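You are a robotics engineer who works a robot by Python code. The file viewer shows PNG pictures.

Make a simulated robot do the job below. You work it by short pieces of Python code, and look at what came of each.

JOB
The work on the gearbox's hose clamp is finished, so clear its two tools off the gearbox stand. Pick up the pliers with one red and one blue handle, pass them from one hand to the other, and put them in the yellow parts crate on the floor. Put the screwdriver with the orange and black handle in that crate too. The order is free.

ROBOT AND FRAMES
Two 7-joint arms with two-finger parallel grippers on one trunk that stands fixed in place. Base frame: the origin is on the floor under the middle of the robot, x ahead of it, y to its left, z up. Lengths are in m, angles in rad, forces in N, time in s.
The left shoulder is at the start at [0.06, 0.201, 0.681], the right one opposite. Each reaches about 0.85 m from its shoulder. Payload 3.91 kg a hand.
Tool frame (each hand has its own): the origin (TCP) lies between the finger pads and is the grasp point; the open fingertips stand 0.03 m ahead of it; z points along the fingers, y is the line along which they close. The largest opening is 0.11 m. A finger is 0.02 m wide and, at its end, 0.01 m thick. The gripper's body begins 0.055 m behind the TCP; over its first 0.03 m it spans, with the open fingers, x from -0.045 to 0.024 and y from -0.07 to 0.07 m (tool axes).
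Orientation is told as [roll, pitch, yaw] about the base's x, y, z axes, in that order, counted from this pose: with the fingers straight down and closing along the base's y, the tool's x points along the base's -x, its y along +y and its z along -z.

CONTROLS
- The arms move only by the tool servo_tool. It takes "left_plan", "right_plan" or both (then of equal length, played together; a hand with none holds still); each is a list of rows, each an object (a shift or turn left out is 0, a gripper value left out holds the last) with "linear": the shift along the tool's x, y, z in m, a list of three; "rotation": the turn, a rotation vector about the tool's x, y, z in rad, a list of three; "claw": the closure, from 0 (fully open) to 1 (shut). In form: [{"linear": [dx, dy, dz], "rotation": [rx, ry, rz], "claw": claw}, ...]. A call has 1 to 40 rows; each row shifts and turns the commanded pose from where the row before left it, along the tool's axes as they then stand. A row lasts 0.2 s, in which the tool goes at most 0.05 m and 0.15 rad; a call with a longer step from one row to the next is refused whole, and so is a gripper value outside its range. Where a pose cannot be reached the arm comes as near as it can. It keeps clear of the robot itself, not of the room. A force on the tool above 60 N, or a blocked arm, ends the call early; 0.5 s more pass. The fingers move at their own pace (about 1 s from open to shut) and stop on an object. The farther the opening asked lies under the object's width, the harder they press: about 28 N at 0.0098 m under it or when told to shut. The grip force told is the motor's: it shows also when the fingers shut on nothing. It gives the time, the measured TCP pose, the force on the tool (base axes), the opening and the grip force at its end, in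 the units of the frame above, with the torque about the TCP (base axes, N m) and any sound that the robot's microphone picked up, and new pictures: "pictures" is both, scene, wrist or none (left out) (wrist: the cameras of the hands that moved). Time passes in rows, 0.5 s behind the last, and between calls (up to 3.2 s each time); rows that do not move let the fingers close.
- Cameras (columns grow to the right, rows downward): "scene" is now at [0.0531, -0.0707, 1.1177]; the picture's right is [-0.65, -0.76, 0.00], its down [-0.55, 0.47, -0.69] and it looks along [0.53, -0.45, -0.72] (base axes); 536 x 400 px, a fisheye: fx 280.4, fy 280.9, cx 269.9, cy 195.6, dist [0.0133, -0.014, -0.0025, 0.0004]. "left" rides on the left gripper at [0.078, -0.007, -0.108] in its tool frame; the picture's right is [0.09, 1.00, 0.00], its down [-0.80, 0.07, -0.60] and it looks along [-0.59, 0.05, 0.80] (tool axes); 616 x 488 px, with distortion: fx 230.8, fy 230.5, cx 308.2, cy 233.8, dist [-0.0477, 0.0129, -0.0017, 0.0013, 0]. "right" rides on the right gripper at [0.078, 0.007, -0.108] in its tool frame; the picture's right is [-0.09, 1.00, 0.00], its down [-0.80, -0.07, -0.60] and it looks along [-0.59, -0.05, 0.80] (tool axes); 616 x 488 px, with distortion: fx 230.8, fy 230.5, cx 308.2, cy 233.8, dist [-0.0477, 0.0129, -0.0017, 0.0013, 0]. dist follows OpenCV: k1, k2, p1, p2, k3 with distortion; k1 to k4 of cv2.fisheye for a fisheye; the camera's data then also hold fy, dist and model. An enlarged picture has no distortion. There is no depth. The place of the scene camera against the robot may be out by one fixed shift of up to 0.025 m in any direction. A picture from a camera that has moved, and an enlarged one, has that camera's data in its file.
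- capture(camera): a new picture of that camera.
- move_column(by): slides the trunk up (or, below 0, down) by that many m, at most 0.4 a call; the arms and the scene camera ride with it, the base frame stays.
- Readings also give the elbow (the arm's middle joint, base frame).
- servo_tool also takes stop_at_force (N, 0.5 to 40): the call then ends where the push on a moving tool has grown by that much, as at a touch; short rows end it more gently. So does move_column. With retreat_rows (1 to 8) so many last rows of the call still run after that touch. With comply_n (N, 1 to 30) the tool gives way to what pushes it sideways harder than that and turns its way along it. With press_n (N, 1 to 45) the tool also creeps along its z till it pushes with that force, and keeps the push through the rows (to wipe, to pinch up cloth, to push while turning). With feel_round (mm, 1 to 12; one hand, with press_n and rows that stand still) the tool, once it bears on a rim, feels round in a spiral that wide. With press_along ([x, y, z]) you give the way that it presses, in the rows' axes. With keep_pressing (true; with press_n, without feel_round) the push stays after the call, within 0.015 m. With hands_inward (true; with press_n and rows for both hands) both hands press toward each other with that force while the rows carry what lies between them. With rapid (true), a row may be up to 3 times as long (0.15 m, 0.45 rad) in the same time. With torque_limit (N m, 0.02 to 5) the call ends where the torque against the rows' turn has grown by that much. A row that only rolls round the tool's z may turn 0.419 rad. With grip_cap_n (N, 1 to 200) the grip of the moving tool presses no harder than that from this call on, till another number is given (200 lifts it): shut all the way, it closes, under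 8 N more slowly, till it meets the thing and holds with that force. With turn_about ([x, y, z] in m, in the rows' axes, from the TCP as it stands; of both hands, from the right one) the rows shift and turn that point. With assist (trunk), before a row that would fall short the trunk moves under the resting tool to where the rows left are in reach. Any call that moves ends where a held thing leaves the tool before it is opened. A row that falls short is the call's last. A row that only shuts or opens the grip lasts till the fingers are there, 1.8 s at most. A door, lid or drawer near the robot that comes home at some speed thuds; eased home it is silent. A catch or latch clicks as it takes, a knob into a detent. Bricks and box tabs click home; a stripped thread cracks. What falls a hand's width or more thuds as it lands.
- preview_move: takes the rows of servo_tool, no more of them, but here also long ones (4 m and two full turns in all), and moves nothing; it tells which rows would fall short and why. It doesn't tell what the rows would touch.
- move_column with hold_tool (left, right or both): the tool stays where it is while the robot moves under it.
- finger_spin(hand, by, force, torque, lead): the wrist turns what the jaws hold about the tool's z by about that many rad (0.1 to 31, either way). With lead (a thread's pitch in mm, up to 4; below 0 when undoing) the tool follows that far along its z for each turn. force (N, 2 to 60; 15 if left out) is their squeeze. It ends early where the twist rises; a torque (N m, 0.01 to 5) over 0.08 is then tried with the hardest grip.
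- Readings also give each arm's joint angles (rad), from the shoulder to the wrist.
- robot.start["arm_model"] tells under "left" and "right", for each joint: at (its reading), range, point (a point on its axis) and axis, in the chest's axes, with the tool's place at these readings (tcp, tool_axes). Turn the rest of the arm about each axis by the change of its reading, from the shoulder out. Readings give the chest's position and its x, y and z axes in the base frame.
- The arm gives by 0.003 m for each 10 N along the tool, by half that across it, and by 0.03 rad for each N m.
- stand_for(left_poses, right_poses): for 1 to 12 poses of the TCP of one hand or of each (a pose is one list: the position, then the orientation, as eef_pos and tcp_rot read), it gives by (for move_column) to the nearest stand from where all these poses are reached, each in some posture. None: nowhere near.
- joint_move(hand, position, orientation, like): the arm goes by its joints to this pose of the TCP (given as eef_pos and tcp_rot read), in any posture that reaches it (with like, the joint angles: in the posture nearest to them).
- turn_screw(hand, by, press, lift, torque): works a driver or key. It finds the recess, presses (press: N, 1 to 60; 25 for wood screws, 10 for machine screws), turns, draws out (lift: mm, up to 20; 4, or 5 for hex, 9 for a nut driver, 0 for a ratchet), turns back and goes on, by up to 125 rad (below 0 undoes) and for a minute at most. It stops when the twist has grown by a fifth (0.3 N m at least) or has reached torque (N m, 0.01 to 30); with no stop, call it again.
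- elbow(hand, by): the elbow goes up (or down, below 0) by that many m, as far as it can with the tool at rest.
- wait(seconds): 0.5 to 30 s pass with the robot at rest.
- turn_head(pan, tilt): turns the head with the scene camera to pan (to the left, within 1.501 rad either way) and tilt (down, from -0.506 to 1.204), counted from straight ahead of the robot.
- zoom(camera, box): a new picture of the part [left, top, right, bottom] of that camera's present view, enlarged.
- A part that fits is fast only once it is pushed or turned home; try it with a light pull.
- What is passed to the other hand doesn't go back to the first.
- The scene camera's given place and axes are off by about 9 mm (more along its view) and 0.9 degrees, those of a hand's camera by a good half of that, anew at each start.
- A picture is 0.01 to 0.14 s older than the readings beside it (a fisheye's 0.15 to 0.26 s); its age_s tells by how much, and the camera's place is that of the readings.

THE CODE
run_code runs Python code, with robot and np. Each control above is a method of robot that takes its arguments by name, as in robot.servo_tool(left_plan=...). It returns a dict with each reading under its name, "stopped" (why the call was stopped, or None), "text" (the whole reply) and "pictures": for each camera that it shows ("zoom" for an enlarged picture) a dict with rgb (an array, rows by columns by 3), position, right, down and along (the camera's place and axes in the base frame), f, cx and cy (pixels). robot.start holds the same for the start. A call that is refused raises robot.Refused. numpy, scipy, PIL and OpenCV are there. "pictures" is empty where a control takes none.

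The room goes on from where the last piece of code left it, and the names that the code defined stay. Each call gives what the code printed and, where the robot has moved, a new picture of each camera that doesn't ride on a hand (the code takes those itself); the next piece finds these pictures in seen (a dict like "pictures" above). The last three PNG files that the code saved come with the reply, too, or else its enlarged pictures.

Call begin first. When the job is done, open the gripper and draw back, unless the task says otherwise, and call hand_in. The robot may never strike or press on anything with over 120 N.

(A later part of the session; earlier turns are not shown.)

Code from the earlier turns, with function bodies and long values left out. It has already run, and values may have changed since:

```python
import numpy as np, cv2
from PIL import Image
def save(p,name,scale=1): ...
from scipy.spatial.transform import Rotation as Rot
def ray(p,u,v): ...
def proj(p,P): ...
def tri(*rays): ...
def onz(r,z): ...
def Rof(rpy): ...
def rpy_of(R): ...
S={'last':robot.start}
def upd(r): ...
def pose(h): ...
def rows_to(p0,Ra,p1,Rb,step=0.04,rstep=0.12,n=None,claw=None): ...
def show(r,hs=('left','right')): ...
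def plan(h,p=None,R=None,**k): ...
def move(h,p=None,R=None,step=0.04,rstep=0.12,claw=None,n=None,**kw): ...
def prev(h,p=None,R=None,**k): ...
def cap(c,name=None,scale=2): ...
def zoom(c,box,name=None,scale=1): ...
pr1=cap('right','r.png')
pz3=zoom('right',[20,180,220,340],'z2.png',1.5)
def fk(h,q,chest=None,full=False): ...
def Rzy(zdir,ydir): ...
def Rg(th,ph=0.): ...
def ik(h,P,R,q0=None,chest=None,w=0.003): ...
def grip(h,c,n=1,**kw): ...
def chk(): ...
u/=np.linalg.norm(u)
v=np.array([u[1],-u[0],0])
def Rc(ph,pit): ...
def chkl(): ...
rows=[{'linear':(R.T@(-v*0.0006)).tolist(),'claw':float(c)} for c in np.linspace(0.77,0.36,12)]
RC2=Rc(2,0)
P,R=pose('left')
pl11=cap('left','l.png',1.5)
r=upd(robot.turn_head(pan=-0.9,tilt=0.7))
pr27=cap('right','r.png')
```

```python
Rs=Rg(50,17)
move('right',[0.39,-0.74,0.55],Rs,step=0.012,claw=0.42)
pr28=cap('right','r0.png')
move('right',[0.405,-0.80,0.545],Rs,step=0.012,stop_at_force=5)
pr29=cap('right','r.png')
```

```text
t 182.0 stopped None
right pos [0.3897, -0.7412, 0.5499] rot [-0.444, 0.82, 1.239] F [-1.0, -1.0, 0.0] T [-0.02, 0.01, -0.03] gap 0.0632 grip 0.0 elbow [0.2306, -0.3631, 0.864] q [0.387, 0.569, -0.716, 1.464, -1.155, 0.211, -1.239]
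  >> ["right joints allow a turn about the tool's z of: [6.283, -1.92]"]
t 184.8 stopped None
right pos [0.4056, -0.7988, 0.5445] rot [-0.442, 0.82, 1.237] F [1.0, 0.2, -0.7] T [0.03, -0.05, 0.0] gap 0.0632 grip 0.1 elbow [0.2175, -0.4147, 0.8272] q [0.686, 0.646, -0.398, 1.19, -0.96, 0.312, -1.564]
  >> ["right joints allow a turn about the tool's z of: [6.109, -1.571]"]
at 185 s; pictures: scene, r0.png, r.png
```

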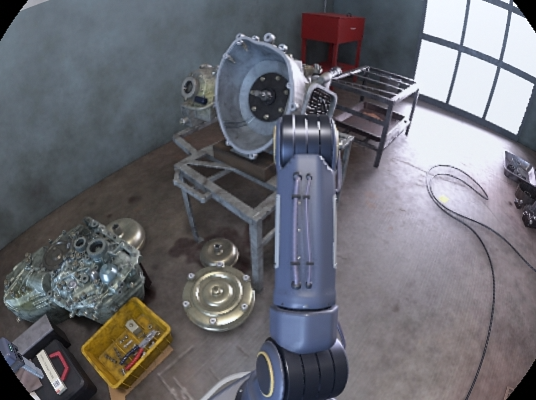

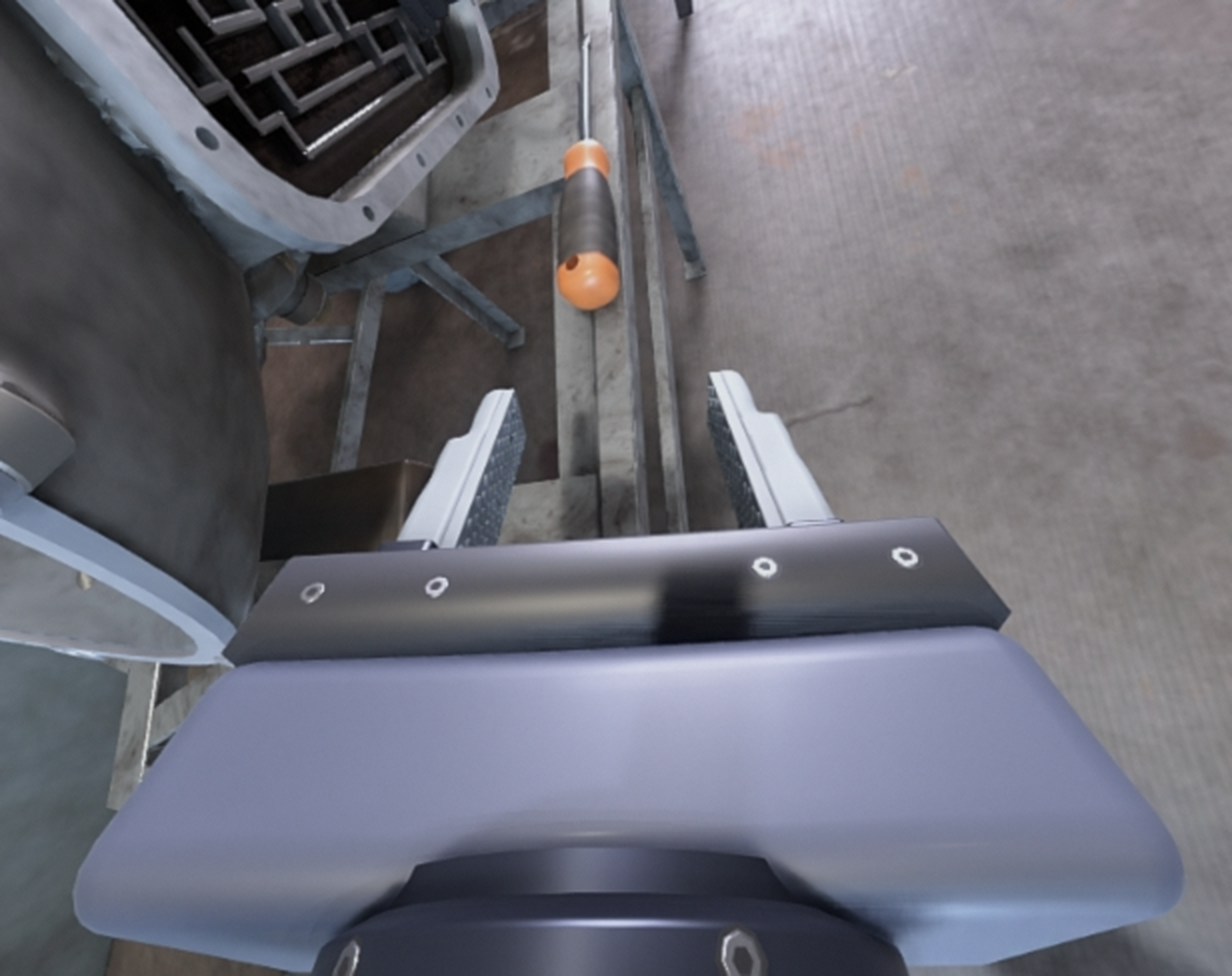

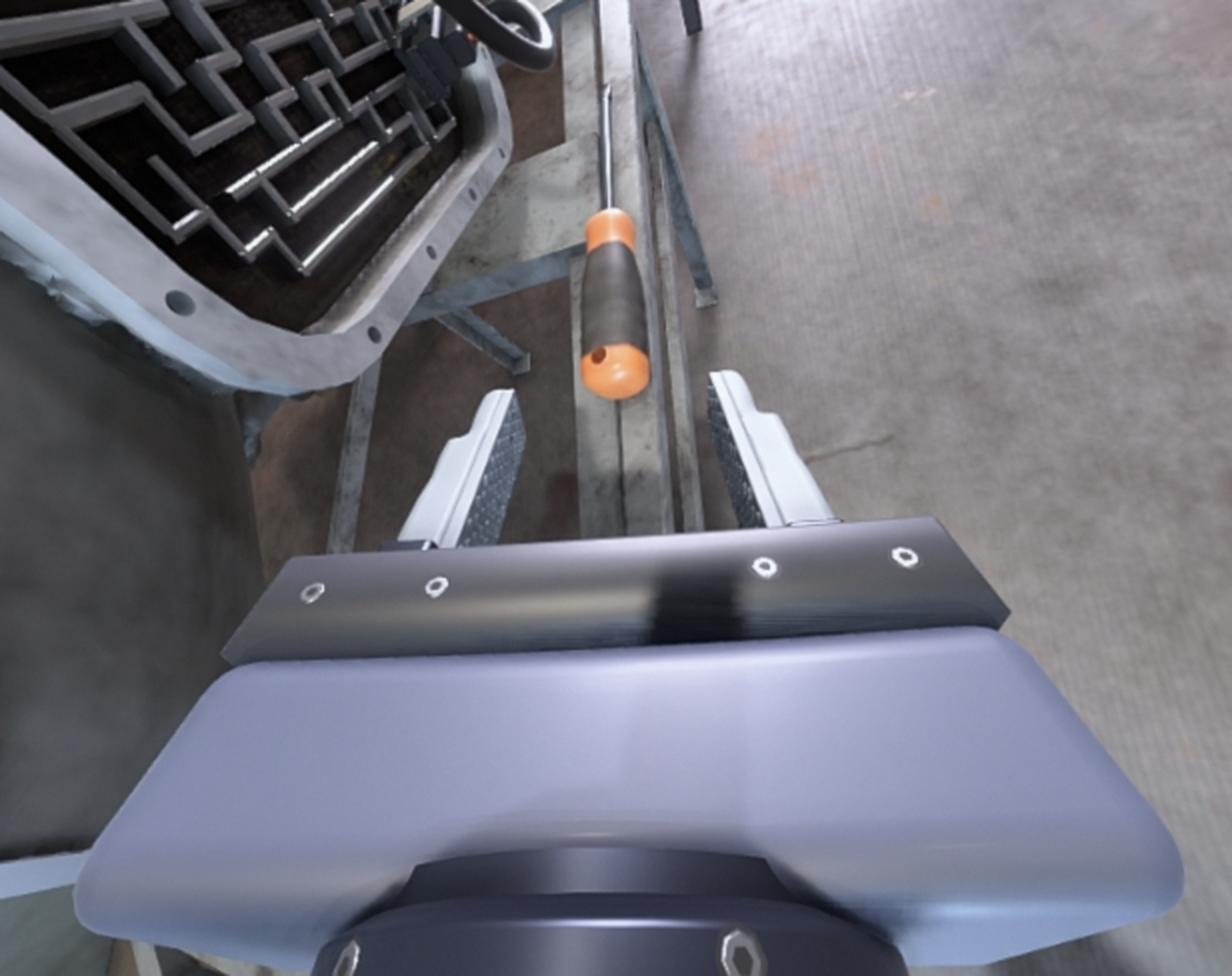

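```python
for n,o,a_,b in [('hole',(556,143),(571,263),(599,355)),('buttc',(572,163),(588,280),(615,370)),('front',(569,33),(586,141),(610,210)),('tip',None,(587,35),(608,86)),('pan h1',(379,89),(368,213),(374,334)),('pan h2',(419,48),(420,160),(431,252)),('pan h3',(451,16),(459,120),(472,193)),('pan h0',(251,9),(207,139),(180,302))]:
    rs=[ray(pr28,a_[0]/2,a_[1]/2),ray(pr29,b[0]/2,b[1]/2)]+([ray(pr27,o[0]/2,o[1]/2)] if o else [])
    print(n,tri(*rs))
print('hole x',tri(ray(pr29,599/2,355/2),ray(pr1,222/2,459/2)))
pz29=zoom('right',[240,90,380,220],'z.png',2)
for vv,(l_,r_) in {365:(581,649),320:(582,647),280:(583,640),245:(587,634),225:(586,634)}.items():
    A=onz(ray(pr29,l_/2,vv/2),0.466);B=onz(ray(pr29,r_/2,vv/2),0.466);print(((A+B)/2).round(4),round(np.linalg.norm(A-B)*np.cos(np.radians(17)),4))
```

```text
hole (array([ 0.4337, -0.8699,  0.4819]), [0.0007, 0.0005, 0.0004])
buttc (array([ 0.4317, -0.869 ,  0.4655]), [0.0003, 0.0002, 0.0004])
front (array([ 0.4268, -0.9593,  0.4712]), [0.0006, 0.0002, 0.0004])
tip (array([ 0.4287, -1.0701,  0.4553]), [0.0002, 0.0002])
pan h1 (array([ 0.4829, -0.8523,  0.5636]), [0.0005, 0.0002, 0.0004])
pan h2 (array([ 0.4826, -0.9017,  0.5403]), [0.0008, 0.0003, 0.0007])
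pan h3 (array([ 0.4833, -0.9543,  0.5153]), [0.0008, 0.0005, 0.001])
pan h0 (array([ 0.4843, -0.8346,  0.6159]), [0.0007, 0.0001, 0.0006])
hole x (array([ 0.4357, -0.8731,  0.4766]), [0.0003, 0.0003])
[ 0.4318 -0.8717  0.466 ] 0.0354
[ 0.4306 -0.8968  0.466 ] 0.0351
[ 0.4308 -0.9206  0.466 ] 0.0319
[ 0.43   -0.9422  0.466 ] 0.0271
[ 0.4296 -0.9551  0.466 ] 0.0282
at 185 s; pictures: z.png
```

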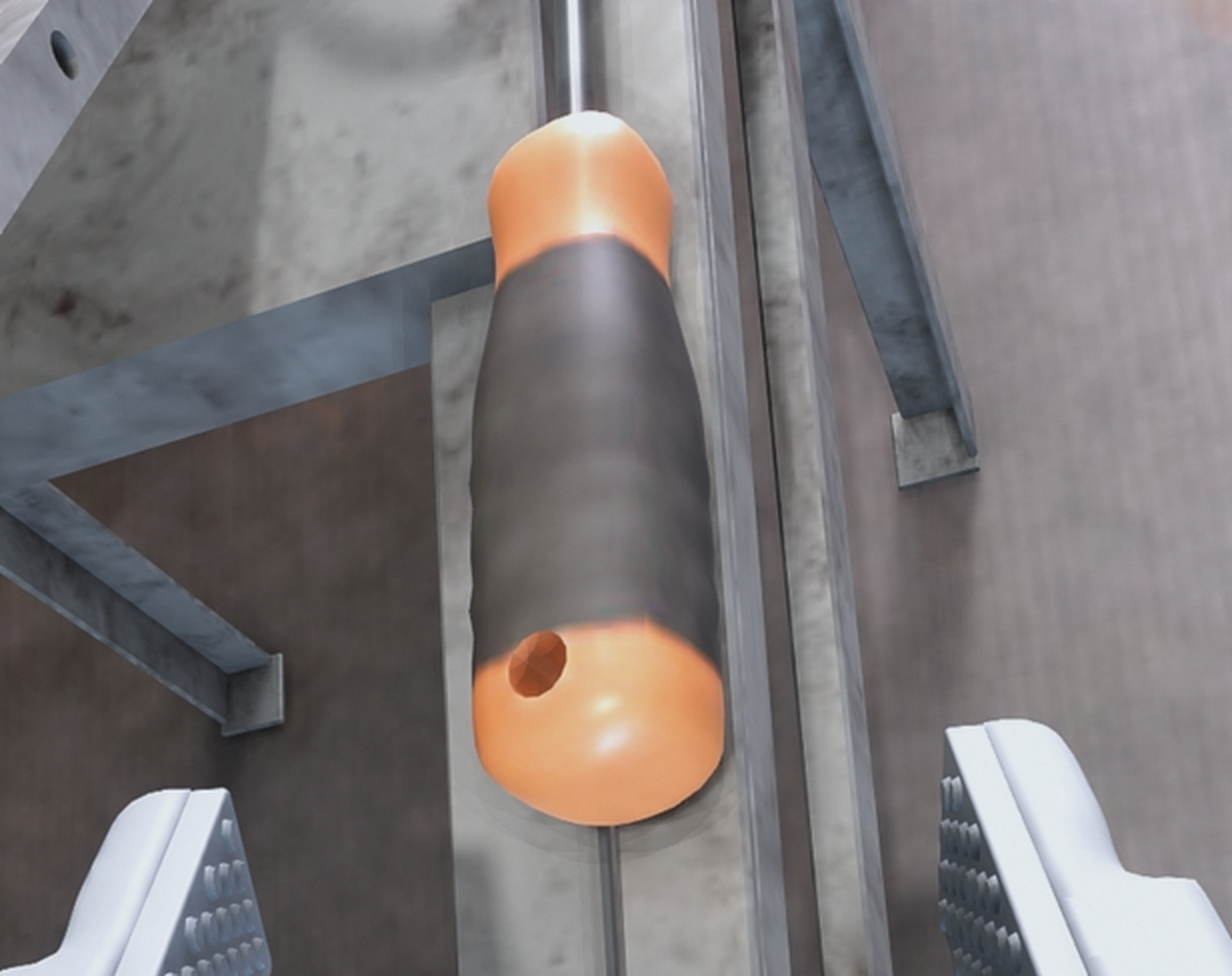

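```python
Rs=Rg(50,14)
G=np.array([0.430,-0.905,0.4665]); Ps=G-0.022*Rs[:,2]; print(Ps)
prev('right',Ps,Rs)
move('right',Ps-0.035*Rs[:,2],Rs,step=0.008,stop_at_force=4)
pr30=cap('right','r.png'); print(proj(pr30,G)*2)
```

```text
[ 0.4265789  -0.88814702  0.48022127]
every row is in reach
t 189.2 stopped None
right pos [0.4208, -0.8629, 0.5025] rot [-0.369, 0.843, 1.285] F [0.3, -0.2, 0.0] T [0.02, 0.01, 0.02] gap 0.0632 grip 0.1 elbow [0.2245, -0.467, 0.7478] q [0.887, 0.89, -0.188, 0.778, -0.838, 0.449, -1.833]
  >> ["right joints allow a turn about the tool's z of: [5.76, -1.222]"]
[616.28649521 384.37069915]
at 189 s; pictures: scene, r.png
```

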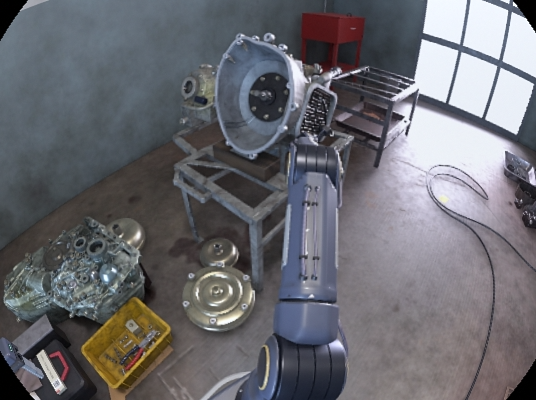

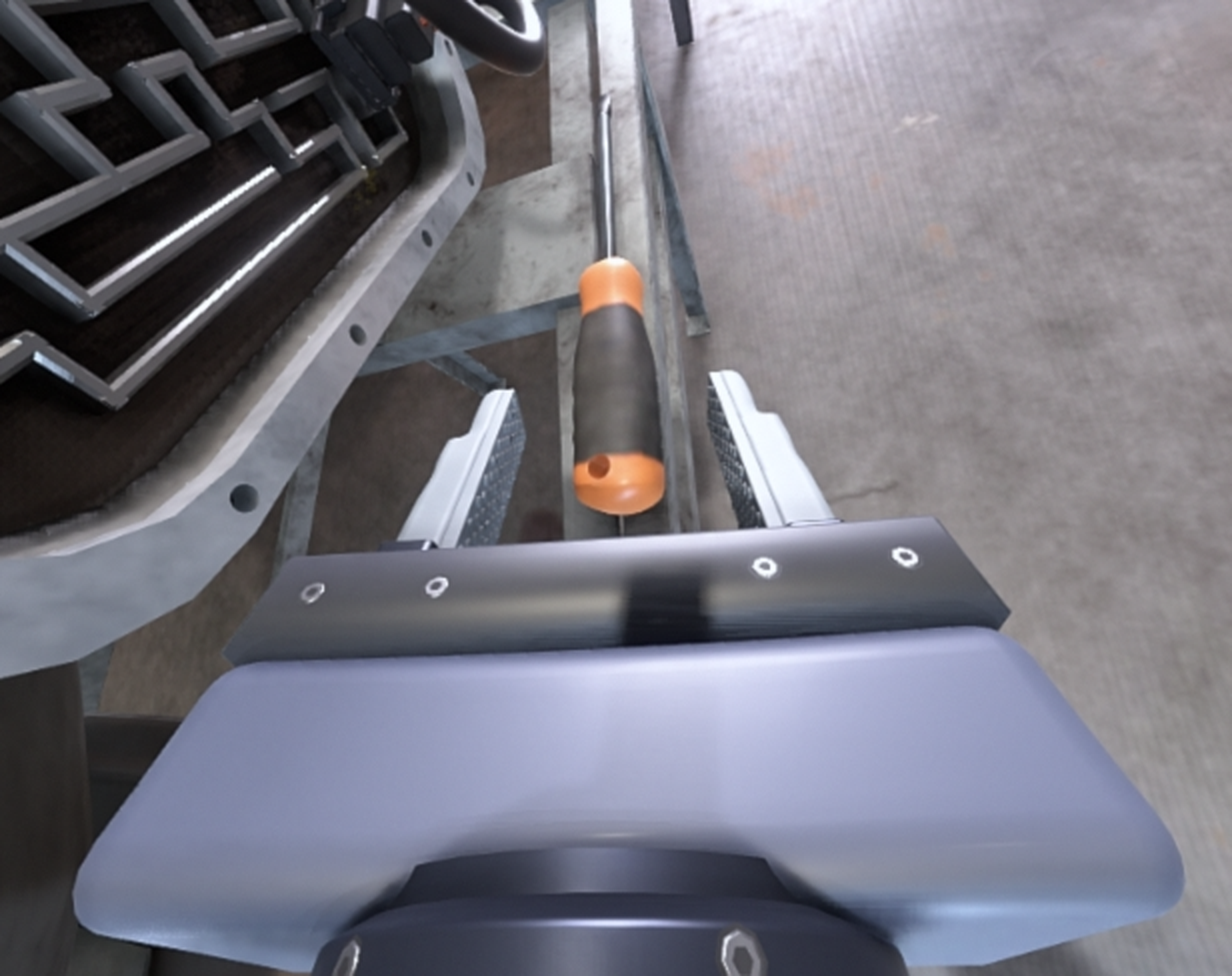

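```python
print('hole',tri(ray(pr28,571/2,263/2),ray(pr29,599/2,355/2),ray(pr30,598/2,465/2)))
print('pan h1',tri(ray(pr28,368/2,213/2),ray(pr29,374/2,334/2),ray(pr30,243/2,497/2)))
move('right',Ps+[0,0,-0.001],Rs,step=0.003,stop_at_force=3)
pr31=cap('right','r.png'); print(proj(pr31,G)*2)
pz31=zoom('right',[240,140,380,270],'z.png',1.5)
```

```text
hole (array([ 0.434 , -0.8702,  0.481 ]), [0.0004, 0.0006, 0.0002])
pan h1 (array([ 0.482 , -0.8514,  0.5638]), [0.0002, 0.0008, 0.0007])
t 191.9 stopped None
right pos [0.4255, -0.8871, 0.4808] rot [-0.369, 0.837, 1.289] F [-0.8, 0.1, 0.9] T [0.01, -0.03, 0.01] gap 0.0632 grip 0.0 elbow [0.2242, -0.4843, 0.7041] q [0.96, 1.021, -0.089, 0.553, -0.778, 0.51, -1.974]
  >> ["right joints allow a turn about the tool's z of: [5.585, -1.047]"]
[613.29223185 426.72351947]
at 192 s; pictures: scene, r.png, z.png
```

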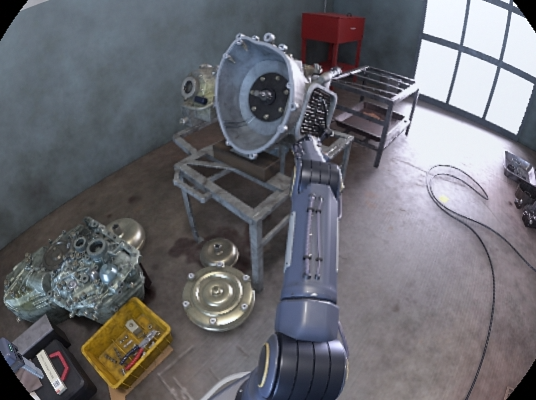

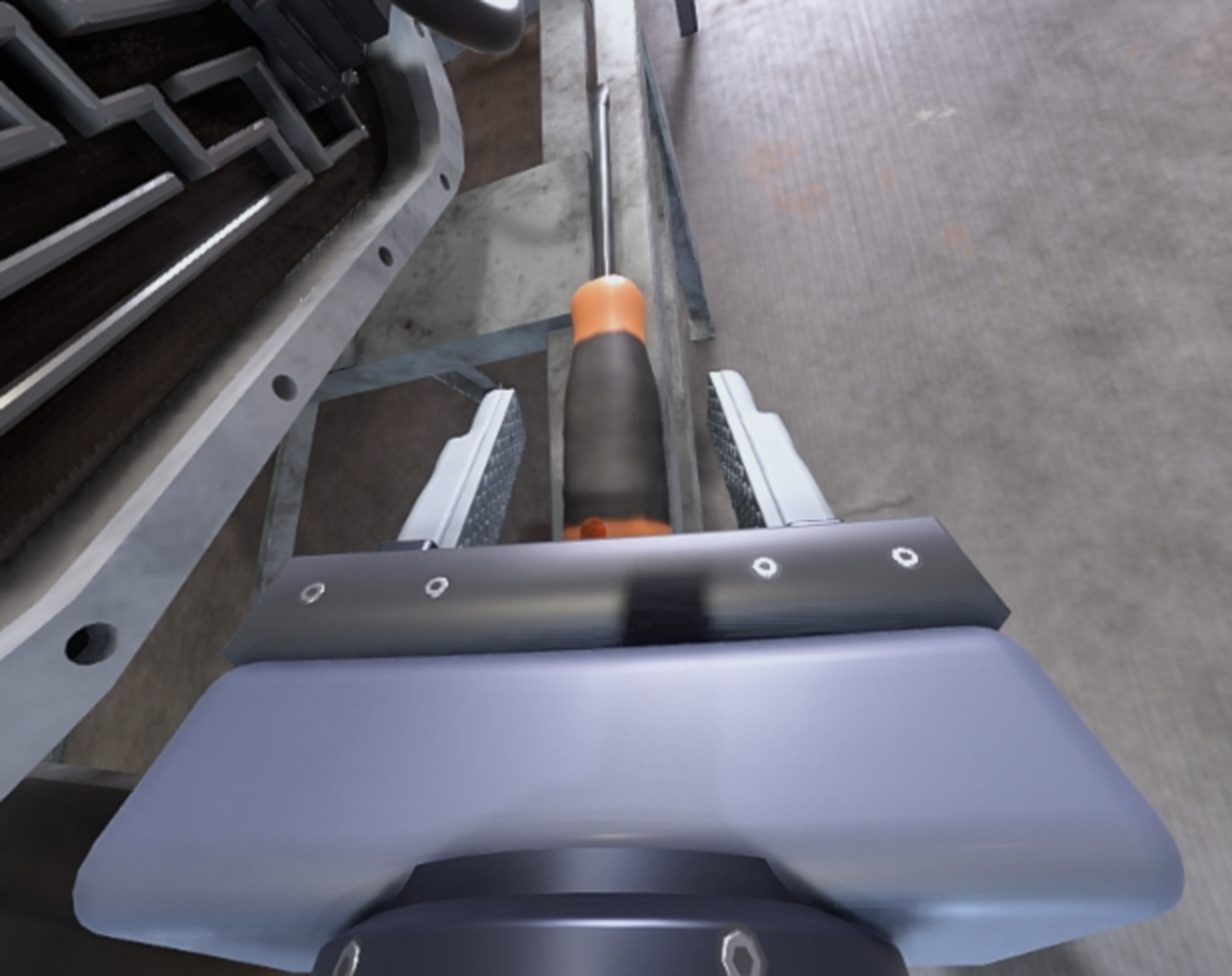

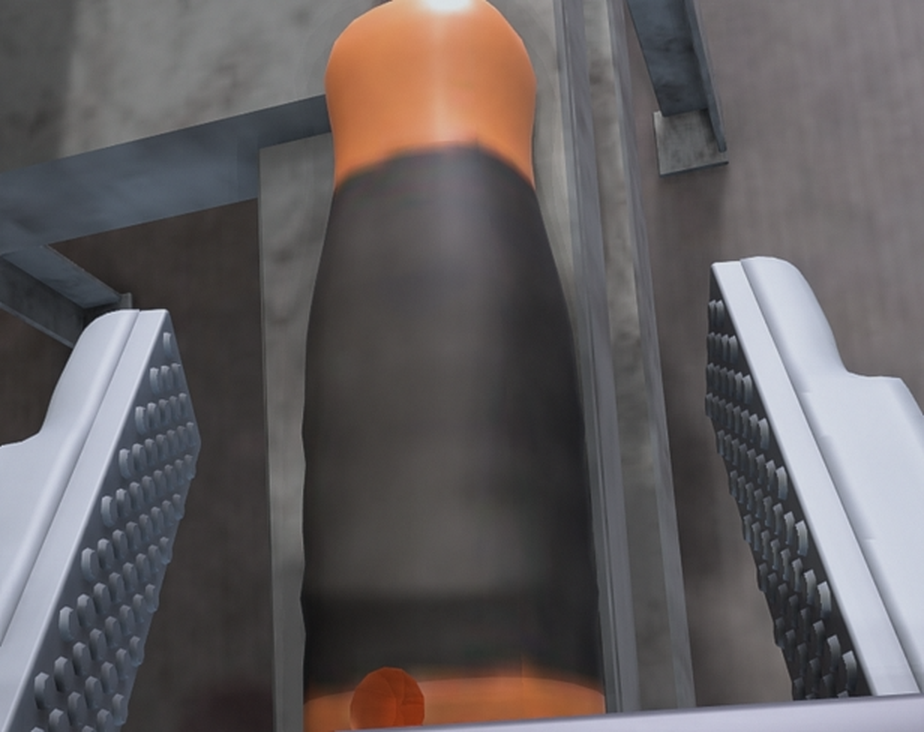

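```python
P,R=pose('right')
move('right',P+[0.0003,-0.001,-0.002],Rs,step=0.001,stop_at_force=3)
grip('right',0.63)
grip('right',1.0,n=3,grip_cap_n=6)
grip('right',1.0,n=4,grip_cap_n=200)
pr32=cap('right'); pz32=zoom('right',[240,140,380,270],'z.png',1.5)
assert 0.028<S['last']['right_finger_gap']<0.037
P,R=pose('right'); Pg2,Rg2=P.copy(),R.copy()
move('right',P+[-0.0015,0,0.008],R,step=0.0015)
pr33=cap('right')
r=upd(robot.wait(seconds=3));show(r,('right',))
pr34=cap('right')
Image.fromarray(np.hstack([p['rgb'][:280,230:390] for p in (pr32,pr33,pr34)])).resize((1440,840),Image.LANCZOS).save('cmp.png')
```

```text
t 193.0 stopped None
right pos [0.4273, -0.8902, 0.4785] rot [-0.369, 0.837, 1.289] F [0.4, 0.0, 0.1] T [0.0, 0.0, 0.01] gap 0.0632 grip 0.0 elbow [0.2239, -0.4835, 0.6985] q [0.962, 1.033, -0.087, 0.539, -0.777, 0.511, -1.979]
  >> ["right joints allow a turn about the tool's z of: [5.585, -1.047]"]
t 193.7 stopped None
right pos [0.4256, -0.891, 0.4786] rot [-0.371, 0.835, 1.299] F [0.2, 0.0, 0.9] T [0.0, 0.0, 0.02] gap 0.0407 grip 0.0 elbow [0.2245, -0.4876, 0.702] q [0.965, 1.03, -0.08, 0.545, -0.775, 0.504, -1.991]
  >> ["right joints allow a turn about the tool's z of: [5.585, -1.047]"]
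t 195.5 stopped None
right pos [0.4251, -0.8894, 0.4781] rot [-0.366, 0.84, 1.298] F [-2.6, 0.0, 0.2] T [-0.03, 0.09, -0.08] gap 0.0343 grip 4.3 elbow [0.2257, -0.4837, 0.7005] q [0.963, 1.03, -0.087, 0.548, -0.778, 0.504, -1.981]
  >> ["right joints allow a turn about the tool's z of: [5.585, -1.047]"]
t 196.4 stopped None
right pos [0.425, -0.8894, 0.4779] rot [-0.362, 0.842, 1.295] F [-3.3, -0.2, -0.2] T [0.0, 0.13, -0.07] gap 0.0335 grip 26.3 elbow [0.2265, -0.4853, 0.6979] q [0.958, 1.031, -0.096, 0.546, -0.784, 0.508, -1.97]
  >> ["right joints allow a turn about the tool's z of: [5.585, -1.047]"]
t 198.2 stopped None
right pos [0.4247, -0.8899, 0.4853] rot [-0.37, 0.839, 1.293] F [-0.6, 0.5, -1.3] T [0.05, 0.01, 0.0] gap 0.0335 grip 25.6 elbow [0.2265, -0.4844, 0.7049] q [0.96, 1.014, -0.087, 0.557, -0.777, 0.51, -1.983]
  >> ["right joints allow a turn about the tool's z of: [5.585, -1.047]"]
t 201.2 stopped None
right pos [0.4247, -0.89, 0.4853] rot [-0.37, 0.839, 1.292] F [0.2, 0.4, 0.3] T [0.06, -0.03, 0.01] gap 0.0335 grip 25.5 elbow [0.2265, -0.4844, 0.7049] q [0.96, 1.014, -0.087, 0.557, -0.777, 0.51, -1.983]
at 201 s; pictures: scene, z.png, cmp.png
```

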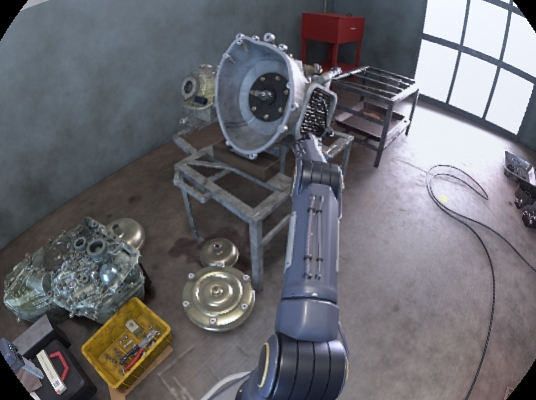

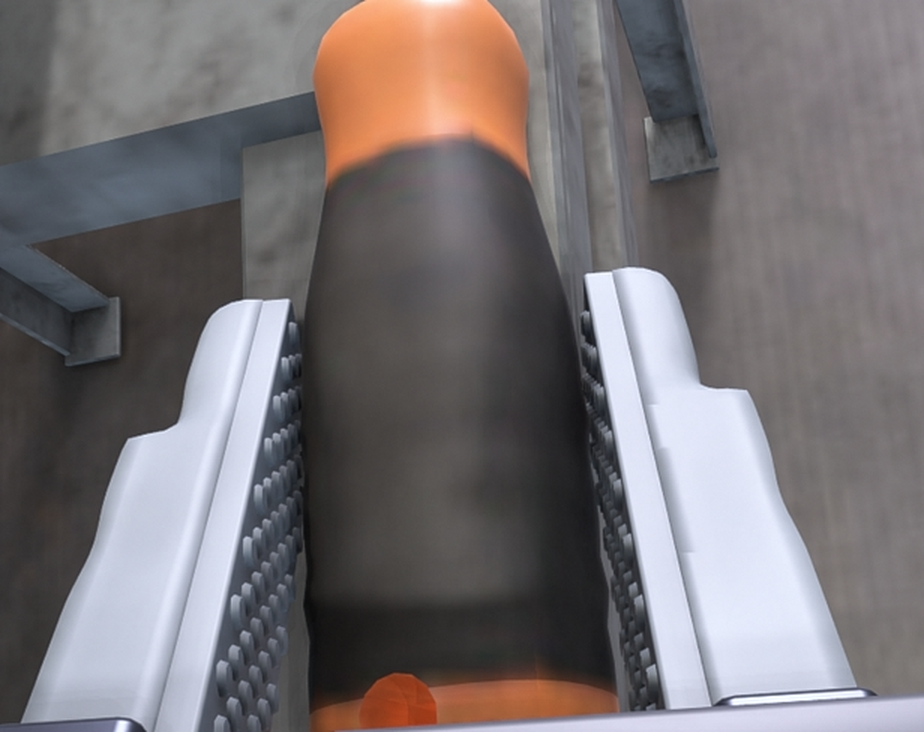

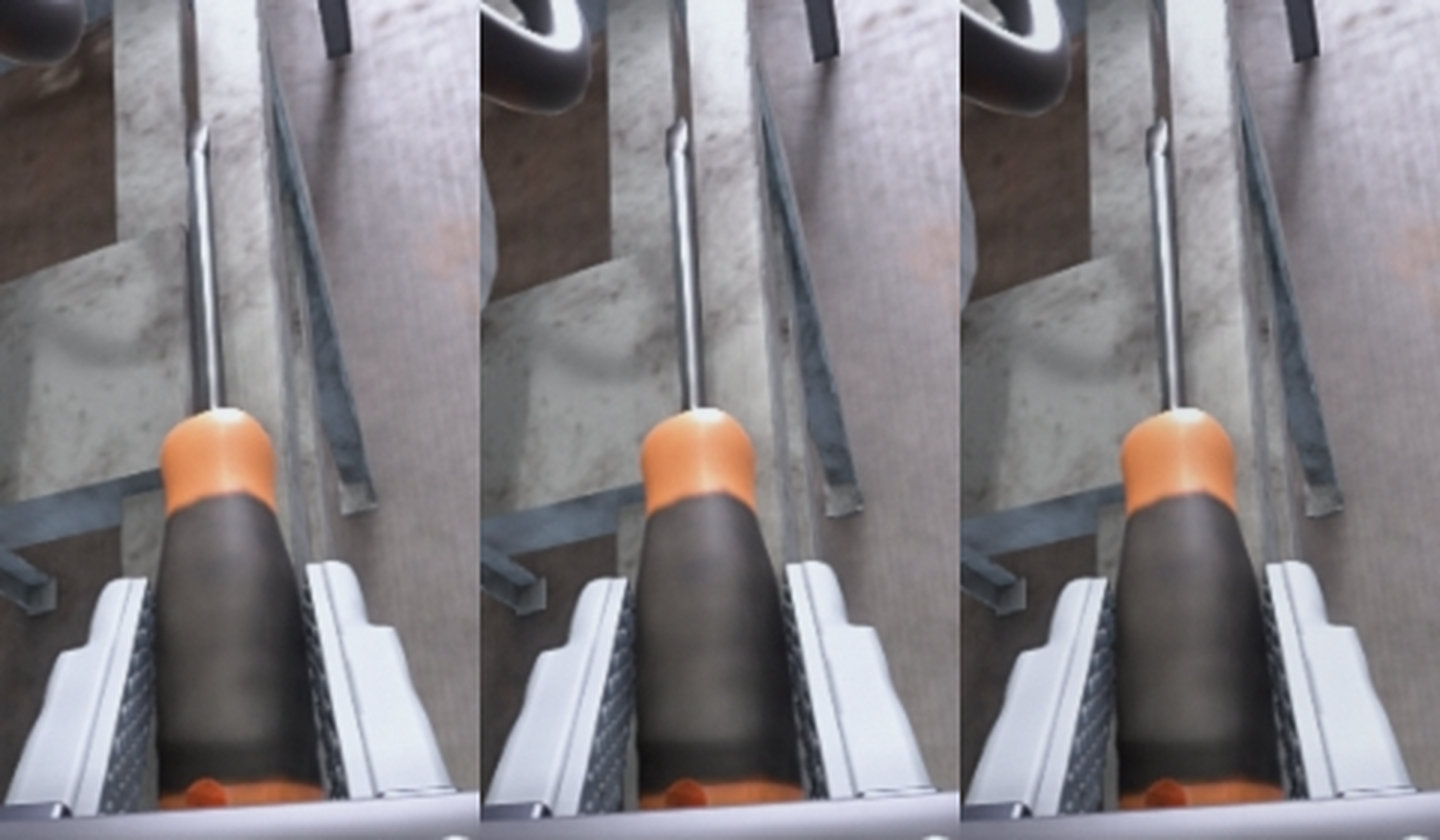

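```python
tipw=tri(ray(pr28,587/2,35/2),ray(pr29,608/2,86/2),ray(pr30,608/2,95/2),ray(pr31,604/2,86/2),ray(pz3,395/1.5,226/1.5));print(tipw)
def chk2():
    r=S['last']; assert r['stopped'] is None and r['right_finger_gap']>0.028, 'stop'
P,R=pose('right')
move('right',[0.40,-0.865,0.498],R,step=0.005,stop_at_force=6);chk2()
move('right',[0.36,-0.76,0.53],R,step=0.012);chk2()
move('right',[0.32,-0.62,0.56],Rg(35,5),step=0.015,rstep=0.06);chk2()
move('right',[0.33,-0.42,0.56],Rg(25,0),step=0.02,rstep=0.06);chk2()
pr35=cap('right')
Image.fromarray(np.hstack([p['rgb'][:280,230:390] for p in (pr34,pr35)])).resize((960,840),Image.LANCZOS).save('cmp.png')
```

```text
(array([ 0.4292, -1.074 ,  0.4518]), [0.0012, 0.0007, 0.0004, 0.0003, 0.0015])
t 203.2 stopped None
right pos [0.399, -0.8643, 0.4982] rot [-0.37, 0.839, 1.293] F [0.3, 0.5, -0.6] T [-0.01, -0.02, -0.01] gap 0.0335 grip 25.7 elbow [0.2166, -0.4663, 0.7585] q [0.906, 0.85, -0.208, 0.862, -0.845, 0.384, -1.82]
  >> ["right joints allow a turn about the tool's z of: [5.934, -1.222]"]
t 205.8 stopped None
right pos [0.3614, -0.758, 0.531] rot [-0.37, 0.839, 1.292] F [-0.3, -0.1, -1.1] T [0.03, 0.01, -0.02] gap 0.0335 grip 26.1 elbow [0.2389, -0.3707, 0.8495] q [0.421, 0.614, -0.791, 1.47, -1.105, 0.133, -1.302]
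  >> ["right joints allow a turn about the tool's z of: [6.283, -1.92]"]
t 208.9 stopped None
right pos [0.3178, -0.6212, 0.5602] rot [-0.102, 0.609, 1.514] F [-0.2, -0.3, -0.7] T [0.08, -0.01, 0.01] gap 0.0335 grip 25.2 elbow [0.1255, -0.3363, 0.922] q [0.342, 0.199, -0.522, 1.808, -0.96, 0.546, -1.682]
  >> ["right joints allow a turn about the tool's z of: [6.283, -1.396]"]
t 211.8 stopped None
right pos [0.3309, -0.4201, 0.5595] rot [-0.008, 0.433, 1.567] F [-0.8, 0.5, -1.1] T [0.06, 0.05, 0.0] gap 0.0335 grip 25.8 elbow [0.0775, -0.3169, 0.936] q [0.007, 0.056, -0.298, 2.098, -0.941, 0.955, -1.316]
  >> ["right joints allow a turn about the tool's z of: [4.189, -1.571]"]
at 212 s; pictures: scene, cmp.png
```

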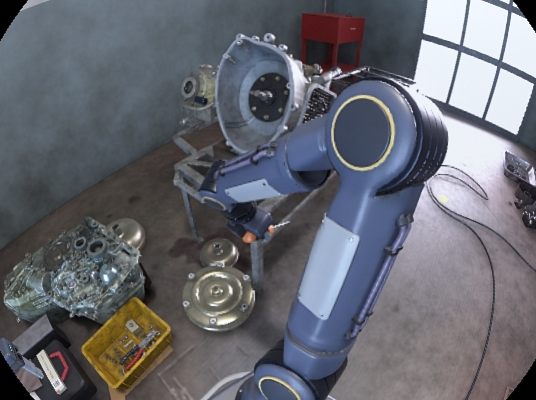

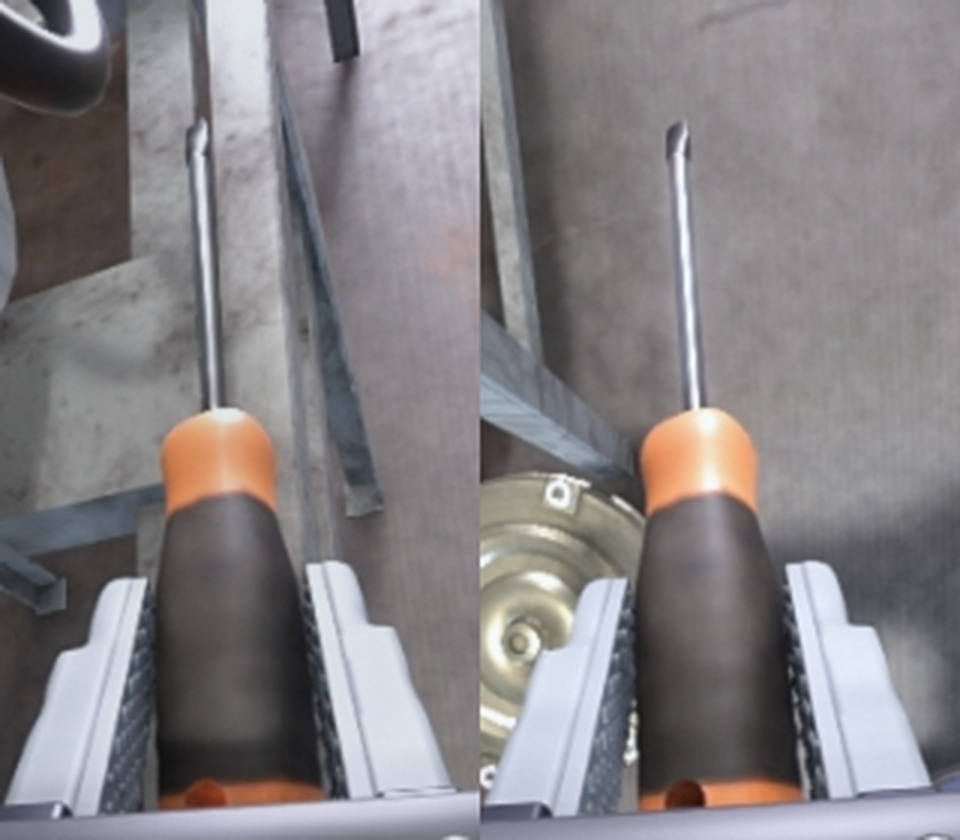

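```python
tip_t=Rg2.T@(np.array([0.429,-1.074,0.454])-Pg2); butt_t=Rg2.T@(np.array([0.4308,-0.852,0.467])-Pg2); print(tip_t,butt_t)
move('right',[0.48,-0.22,0.52],Rof([0,0,0.9]),step=0.02,rstep=0.08);chk2()
move('right',[0.50,-0.18,0.50],Rof([0,0,-1.47]),step=0.02,rstep=0.08);chk2()
r=upd(robot.move_column(by=-0.06));print(r['chest position'])
r=upd(robot.turn_head(pan=-0.1,tilt=0.95))
C0=np.array([0.622,0.0,0])
def cr(p): p=p-C0; return np.array([p@v,p@u,p[2]]).round(3)
print('crate coords: rim corners',[cr(np.array(p)) for p in [(0.5446,-0.1563,0.115),(0.5154,0.1344,0.115),(0.715,0.158,0.115),(0.735,-0.14,0.115)]])
print('div',[cr(np.array(p)) for p in [(0.5374,0.0243,0.04),(0.5443,-0.0504,0.04),(0.5491,-0.1046,0.04)]],'block',cr(np.array([0.6688,-0.0816,0.058])),'spools',[cr(onz(ray(pl11,a_/1.5,b/1.5),0.02)) for a_,b in [(405,20),(480,77),(545,87),(630,75),(530,132),(600,157)]])
print('pliers',[cr(onz(ray(pl11,a_/1.5,b/1.5),0.046)) for a_,b in [(498,102),(500,170),(476,268),(472,320),(456,360),(424,170)]])
def Rd(th,ph):
    th=np.radians(th);ph=np.radians(ph);up=np.array([0,0,1.])
    return Rzy(u*np.sin(th)+np.cos(th)*(v*np.sin(ph)-up*np.cos(ph)),v*np.cos(ph)+up*np.sin(ph))
for th in (38,42,46):
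    R=Rd(th,10); P=C0+v*0.02+u*-0.06+[0,0,0.075]
    print(th,'tip',cr(P+R@tip_t),'butt',cr(P+R@butt_t),'ftip',cr(P+R@np.array([-0.01,-0.02,0.03])),'body',[cr(P+R@np.array(c)) for c in [(-0.045,-0.058,-0.055),(-0.045,-0.058,-0.085),(-0.045,-0.058,-0.11),(-0.045,0.058,-0.055)]],ik('right',P,R)[1:])
```

```text
[0.09973821 0.00166393 0.15720652] [-0.03314907 -0.00304823 -0.02104893]
t 214.8 stopped None
right pos [0.4796, -0.2212, 0.5223] rot [0.0, 0.001, 0.906] F [-0.5, -1.4, -1.0] T [0.05, -0.01, -0.01] gap 0.0335 grip 25.8 elbow [0.2244, -0.2808, 0.8988] q [-0.14, 0.522, -0.124, 1.686, -0.351, 0.977, -0.67]
  >> ["right joints allow a turn about the tool's z of: [4.712, -2.618]"]
t 221.2 stopped None
right pos [0.4988, -0.1791, 0.4983] rot [-0.005, 0.0, -1.472] F [-0.8, 0.0, -1.3] T [0.03, 0.0, 0.02] gap 0.0335 grip 26.1 elbow [0.2512, -0.1723, 0.895] q [-0.576, 0.737, -0.679, 1.625, 0.108, 0.918, 1.44]
  >> ["right joints allow a turn about the tool's z of: [2.269, -5.236]"]
[0.0014, 0.0003, 0.5569]
crate coords: rim corners [array([-0.093, -0.148,  0.115]), array([-0.093,  0.144,  0.115]), array([0.108, 0.148, 0.115]), array([ 0.098, -0.151,  0.115])]
div [array([-0.082,  0.033,  0.04 ]), array([-0.082, -0.042,  0.04 ]), array([-0.083, -0.097,  0.04 ])] block [ 0.038 -0.086  0.058] spools [array([-0.085,  0.116,  0.02 ]), array([-0.037,  0.092,  0.02 ]), array([0.007, 0.091, 0.02 ]), array([0.062, 0.102, 0.02 ]), array([0.002, 0.064, 0.02 ]), array([0.057, 0.053, 0.02 ])]
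pliers [array([-0.026,  0.079,  0.046]), array([-0.019,  0.042,  0.046]), array([-0.027, -0.029,  0.046]), array([-0.025, -0.077,  0.046]), array([-0.036, -0.122,  0.046]), array([-0.07 ,  0.038,  0.046])]
38 tip [0.032 0.115 0.014] butt [ 0.018 -0.099  0.071] ftip [ 0.005 -0.049  0.042] body [array([-0.04 , -0.129,  0.08 ]), array([-0.044, -0.148,  0.104]), array([-0.047, -0.163,  0.123]), array([ 0.074, -0.129,  0.1  ])] (0.0056, 0.011)
42 tip [0.03  0.119 0.026] butt [ 0.018 -0.099  0.068] ftip [ 0.005 -0.047  0.043] body [array([-0.039, -0.13 ,  0.076]), array([-0.043, -0.15 ,  0.097]), array([-0.046, -0.167,  0.116]), array([ 0.075, -0.13 ,  0.096])] (0.0104, 0.021)
46 tip [0.028 0.122 0.038] butt [ 0.019 -0.098  0.065] ftip [ 0.005 -0.045  0.044] body [array([-0.038, -0.131,  0.071]), array([-0.042, -0.152,  0.091]), array([-0.045, -0.17 ,  0.108]), array([ 0.076, -0.131,  0.091])] (0.0156, 0.032)
at 224 s; pictures: scene
```

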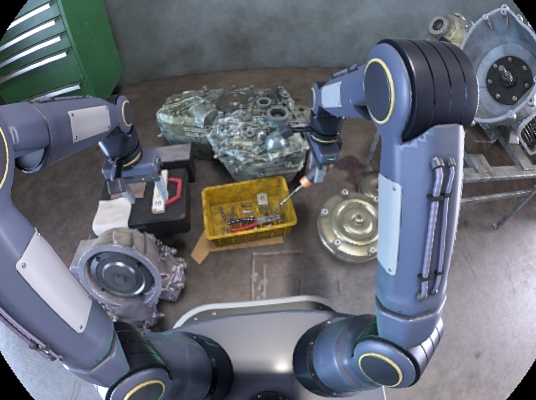

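```python
def Rd2(th,ph,yw): return Rot.from_rotvec([0,0,np.radians(yw)]).as_matrix()@Rd(th,ph)
def evalp(th,ph,yw,tv,tu,tz):
    R=Rd2(th,ph,yw); T=C0+v*tv+u*tu+[0,0,tz]; P=T-R@tip_t
    m=1
    for y in (-0.058,0.058):
        for zz in np.linspace(-0.055,-0.13,30):
            c=cr(P+R@np.array([-0.045,y,zz]))
            m=min(m,np.hypot(max(c[1]+0.148,0),max(c[2]-0.117,0)))
    g=cr(P+R@np.array([0,0,0.022]))
    print((th,ph,yw),'P',P.round(3),'grasp',g,'butt',cr(P+R@butt_t),'wall clr',round(m,3),'ik',ik('right',P,R))
    return P,R
for th in (33,35,37):
  for ph in (15,20):
    evalp(th,ph,10,-0.006,0.122,0.021)
```

```text
(33, 15, 10) P [ 0.629 -0.048  0.095] grasp [ 0.005 -0.036  0.078] butt [ 0.006 -0.088  0.094] wall clr 0.009 ik (array([ 0.1 ,  1.81, -0.11,  0.49,  0.52,  0.86,  0.79]), 0.0002, 0.0)
(33, 20, 10) P [ 0.623 -0.05   0.093] grasp [-0.    -0.037  0.076] butt [-0.    -0.089  0.092] wall clr 0.003 ik (array([ 0.14,  1.76, -0.01,  0.65,  0.51,  0.71,  0.64]), 0.0001, 0.0)
(35, 15, 10) P [ 0.631 -0.05   0.09 ] grasp [ 0.006 -0.038  0.072] butt [ 0.008 -0.09   0.087] wall clr 0.001 ik (array([ 0.12,  1.88, -0.13,  0.37,  0.55,  0.94,  0.79]), 0.0002, 0.0)
(35, 20, 10) P [ 0.625 -0.052  0.088] grasp [ 0.002 -0.038  0.071] butt [ 0.003 -0.091  0.085] wall clr 0.0 ik (array([ 0.15,  1.81, -0.03,  0.55,  0.54,  0.79,  0.63]), 0.0001, 0.0)
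(37, 15, 10) P [ 0.633 -0.052  0.084] grasp [ 0.008 -0.039  0.067] butt [ 0.011 -0.092  0.08 ] wall clr 0.0 ik (array([ 0.14,  1.97, -0.16,  0.19,  0.58,  1.05,  0.81]), 0.0005, 0.001)
(37, 20, 10) P [ 0.628 -0.053  0.082] grasp [ 0.004 -0.04   0.065] butt [ 0.006 -0.093  0.078] wall clr 0.0 ik (array([ 0.16,  1.87, -0.06,  0.43,  0.58,  0.88,  0.63]), 0.0002, 0.0)
at 224 s; pictures: none, as the robot has not moved
```

```python
Pd,Rdd=evalp(27,10,8,-0.006,0.118,0.017)
move('right',Pd+[-0.02,0,0.20],Rdd,step=0.02,rstep=0.06);chk2()
prev('right',Pd+[0,0,-0.03]-u*0.01,Rdd)
move('right',Pd+[0,0,0.06],Rdd,step=0.012);chk2()
pr36=cap('right','r.png')
P,R=pose('right'); T=P+R@tip_t; print(cr(T),proj(pr36,T)*2,proj(pr36,T-[0,0,0.06])*2)
pzs8=zoom('scene',[185,150,305,270],'z.png',1.5)
```

```text
(27, 10, 8) P [ 0.625 -0.043  0.11 ] grasp [ 0.    -0.033  0.091] butt [ 0.    -0.082  0.113] wall clr 0.033 ik (array([ 0.01,  1.73, -0.17,  0.62,  0.46,  0.79,  0.98]), 0.0001, 0.0)
t 226.5 stopped None
right pos [0.6037, -0.0432, 0.309] rot [0.199, 0.458, -1.239] F [-0.1, 0.7, -1.3] T [-0.03, -0.01, 0.01] gap 0.0335 grip 26.3 elbow [0.3665, -0.1962, 0.6977] q [-0.166, 1.173, -0.19, 1.18, 0.454, 0.785, 1.051]
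  >> ["right joints allow a turn about the tool's z of: [2.269, -4.887]"]
every row is in reach
t 229.3 stopped None
right pos [0.6245, -0.0411, 0.1702] rot [0.201, 0.464, -1.237] F [1.0, -1.0, -1.4] T [-0.03, -0.01, 0.0] gap 0.0335 grip 25.7 elbow [0.3963, -0.1896, 0.5699] q [-0.042, 1.552, -0.162, 0.824, 0.459, 0.766, 0.986]
  >> ["right joints allow a turn about the tool's z of: [2.094, -4.538]"]
[-0.006  0.12   0.077] [601.31027598  70.37330194] [590.22932295 142.53457109]
at 229 s; pictures: scene, r.png, z.png
```

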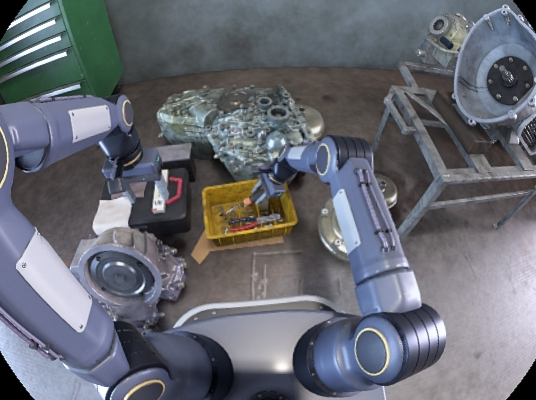

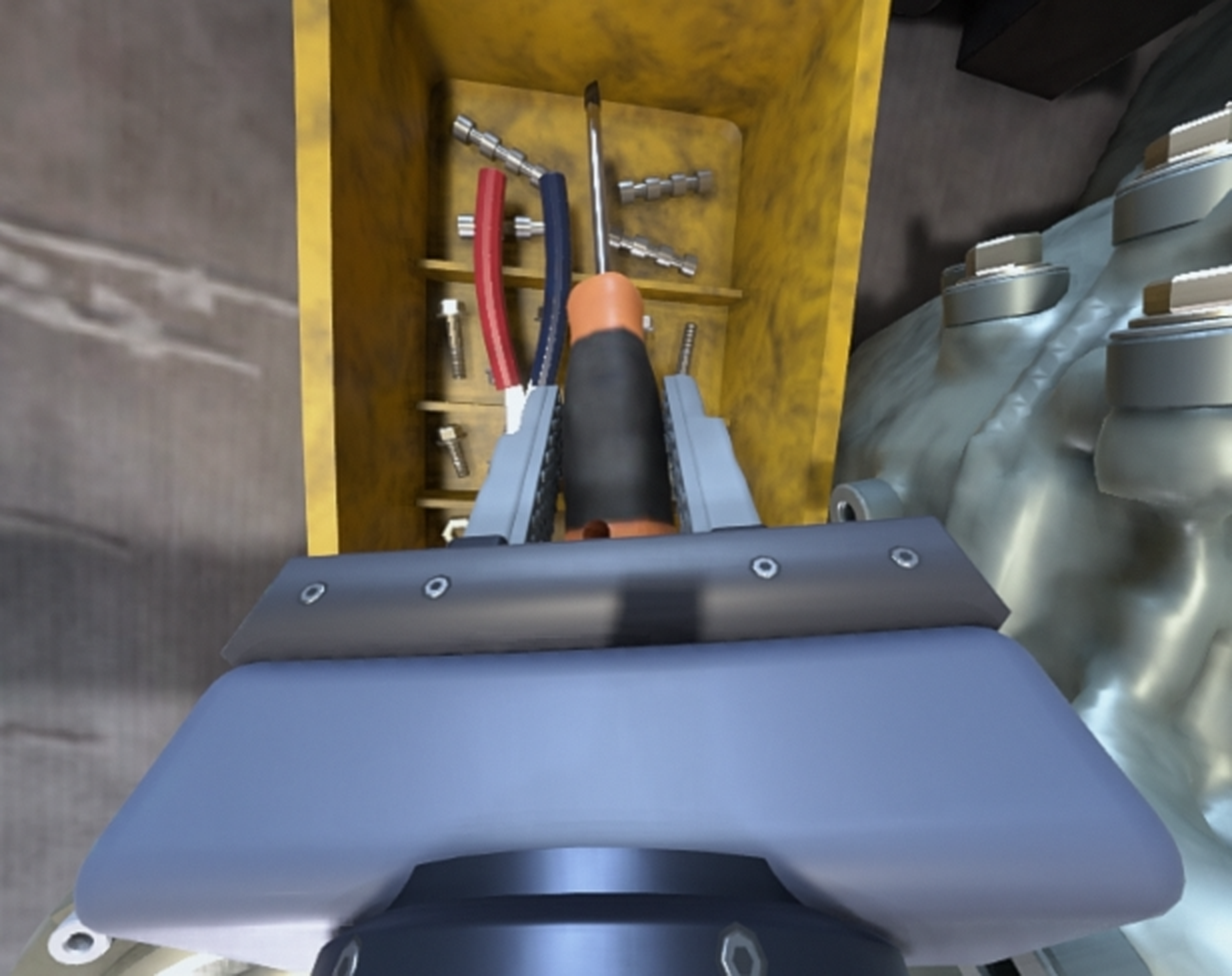

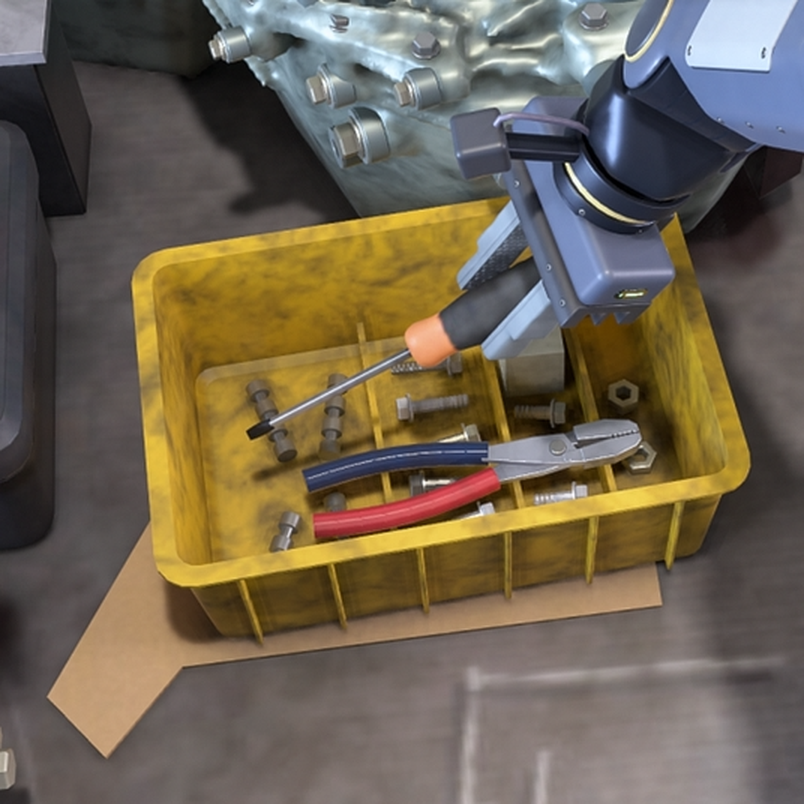

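```python
Pd,Rdd=evalp(27,10,8,-0.005,0.122,0.018)
move('right',Pd,Rdd,step=0.005,stop_at_force=2.5);chk2()
save(cap('right'),'r0.png',1.2)
Pd2,Rdd2=evalp(35,12,8,-0.005,0.124,0.017)
move('right',Pd2,Rdd2,step=0.0025,rstep=0.02,stop_at_force=3)
pr37=cap('right','r.png',1.5)
pzs9=zoom('scene',[185,150,305,270],'z.png',1.5)
```

```text
(27, 10, 8) P [ 0.625 -0.039  0.111] grasp [ 0.001 -0.029  0.092] butt [ 0.001 -0.078  0.114] wall clr 0.037 ik (array([ 0.  ,  1.74, -0.17,  0.61,  0.45,  0.79,  0.99]), 0.0, 0.0)
t 232.3 stopped None
right pos [0.6246, -0.0409, 0.1099] rot [0.191, 0.465, -1.246] F [-0.4, 0.9, -0.3] T [-0.03, -0.02, 0.04] gap 0.0335 grip 26.2 elbow [0.3928, -0.1834, 0.5073] q [0.003, 1.733, -0.169, 0.618, 0.452, 0.792, 0.991]
  >> ["right joints allow a turn about the tool's z of: [2.094, -4.363]"]
(35, 12, 8) P [ 0.629 -0.048  0.087] grasp [ 0.005 -0.035  0.069] butt [ 0.005 -0.088  0.084] wall clr 0.004 ik (array([ 0.12,  1.9 , -0.11,  0.32,  0.49,  0.97,  0.89]), 0.0001, 0.0)
t 234.8 stopped None
right pos [0.6282, -0.0479, 0.0886] rot [0.255, 0.597, -1.19] F [0.0, 0.0, -0.8] T [-0.03, -0.01, 0.02] gap 0.0335 grip 25.4 elbow [0.3785, -0.1973, 0.4479] q [0.113, 1.887, -0.098, 0.346, 0.48, 0.955, 0.887]
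  >> ["right joints allow a turn about the tool's z of: [2.094, -4.014]"]
at 235 s; pictures: scene, r0.png, r.png, z.png
```

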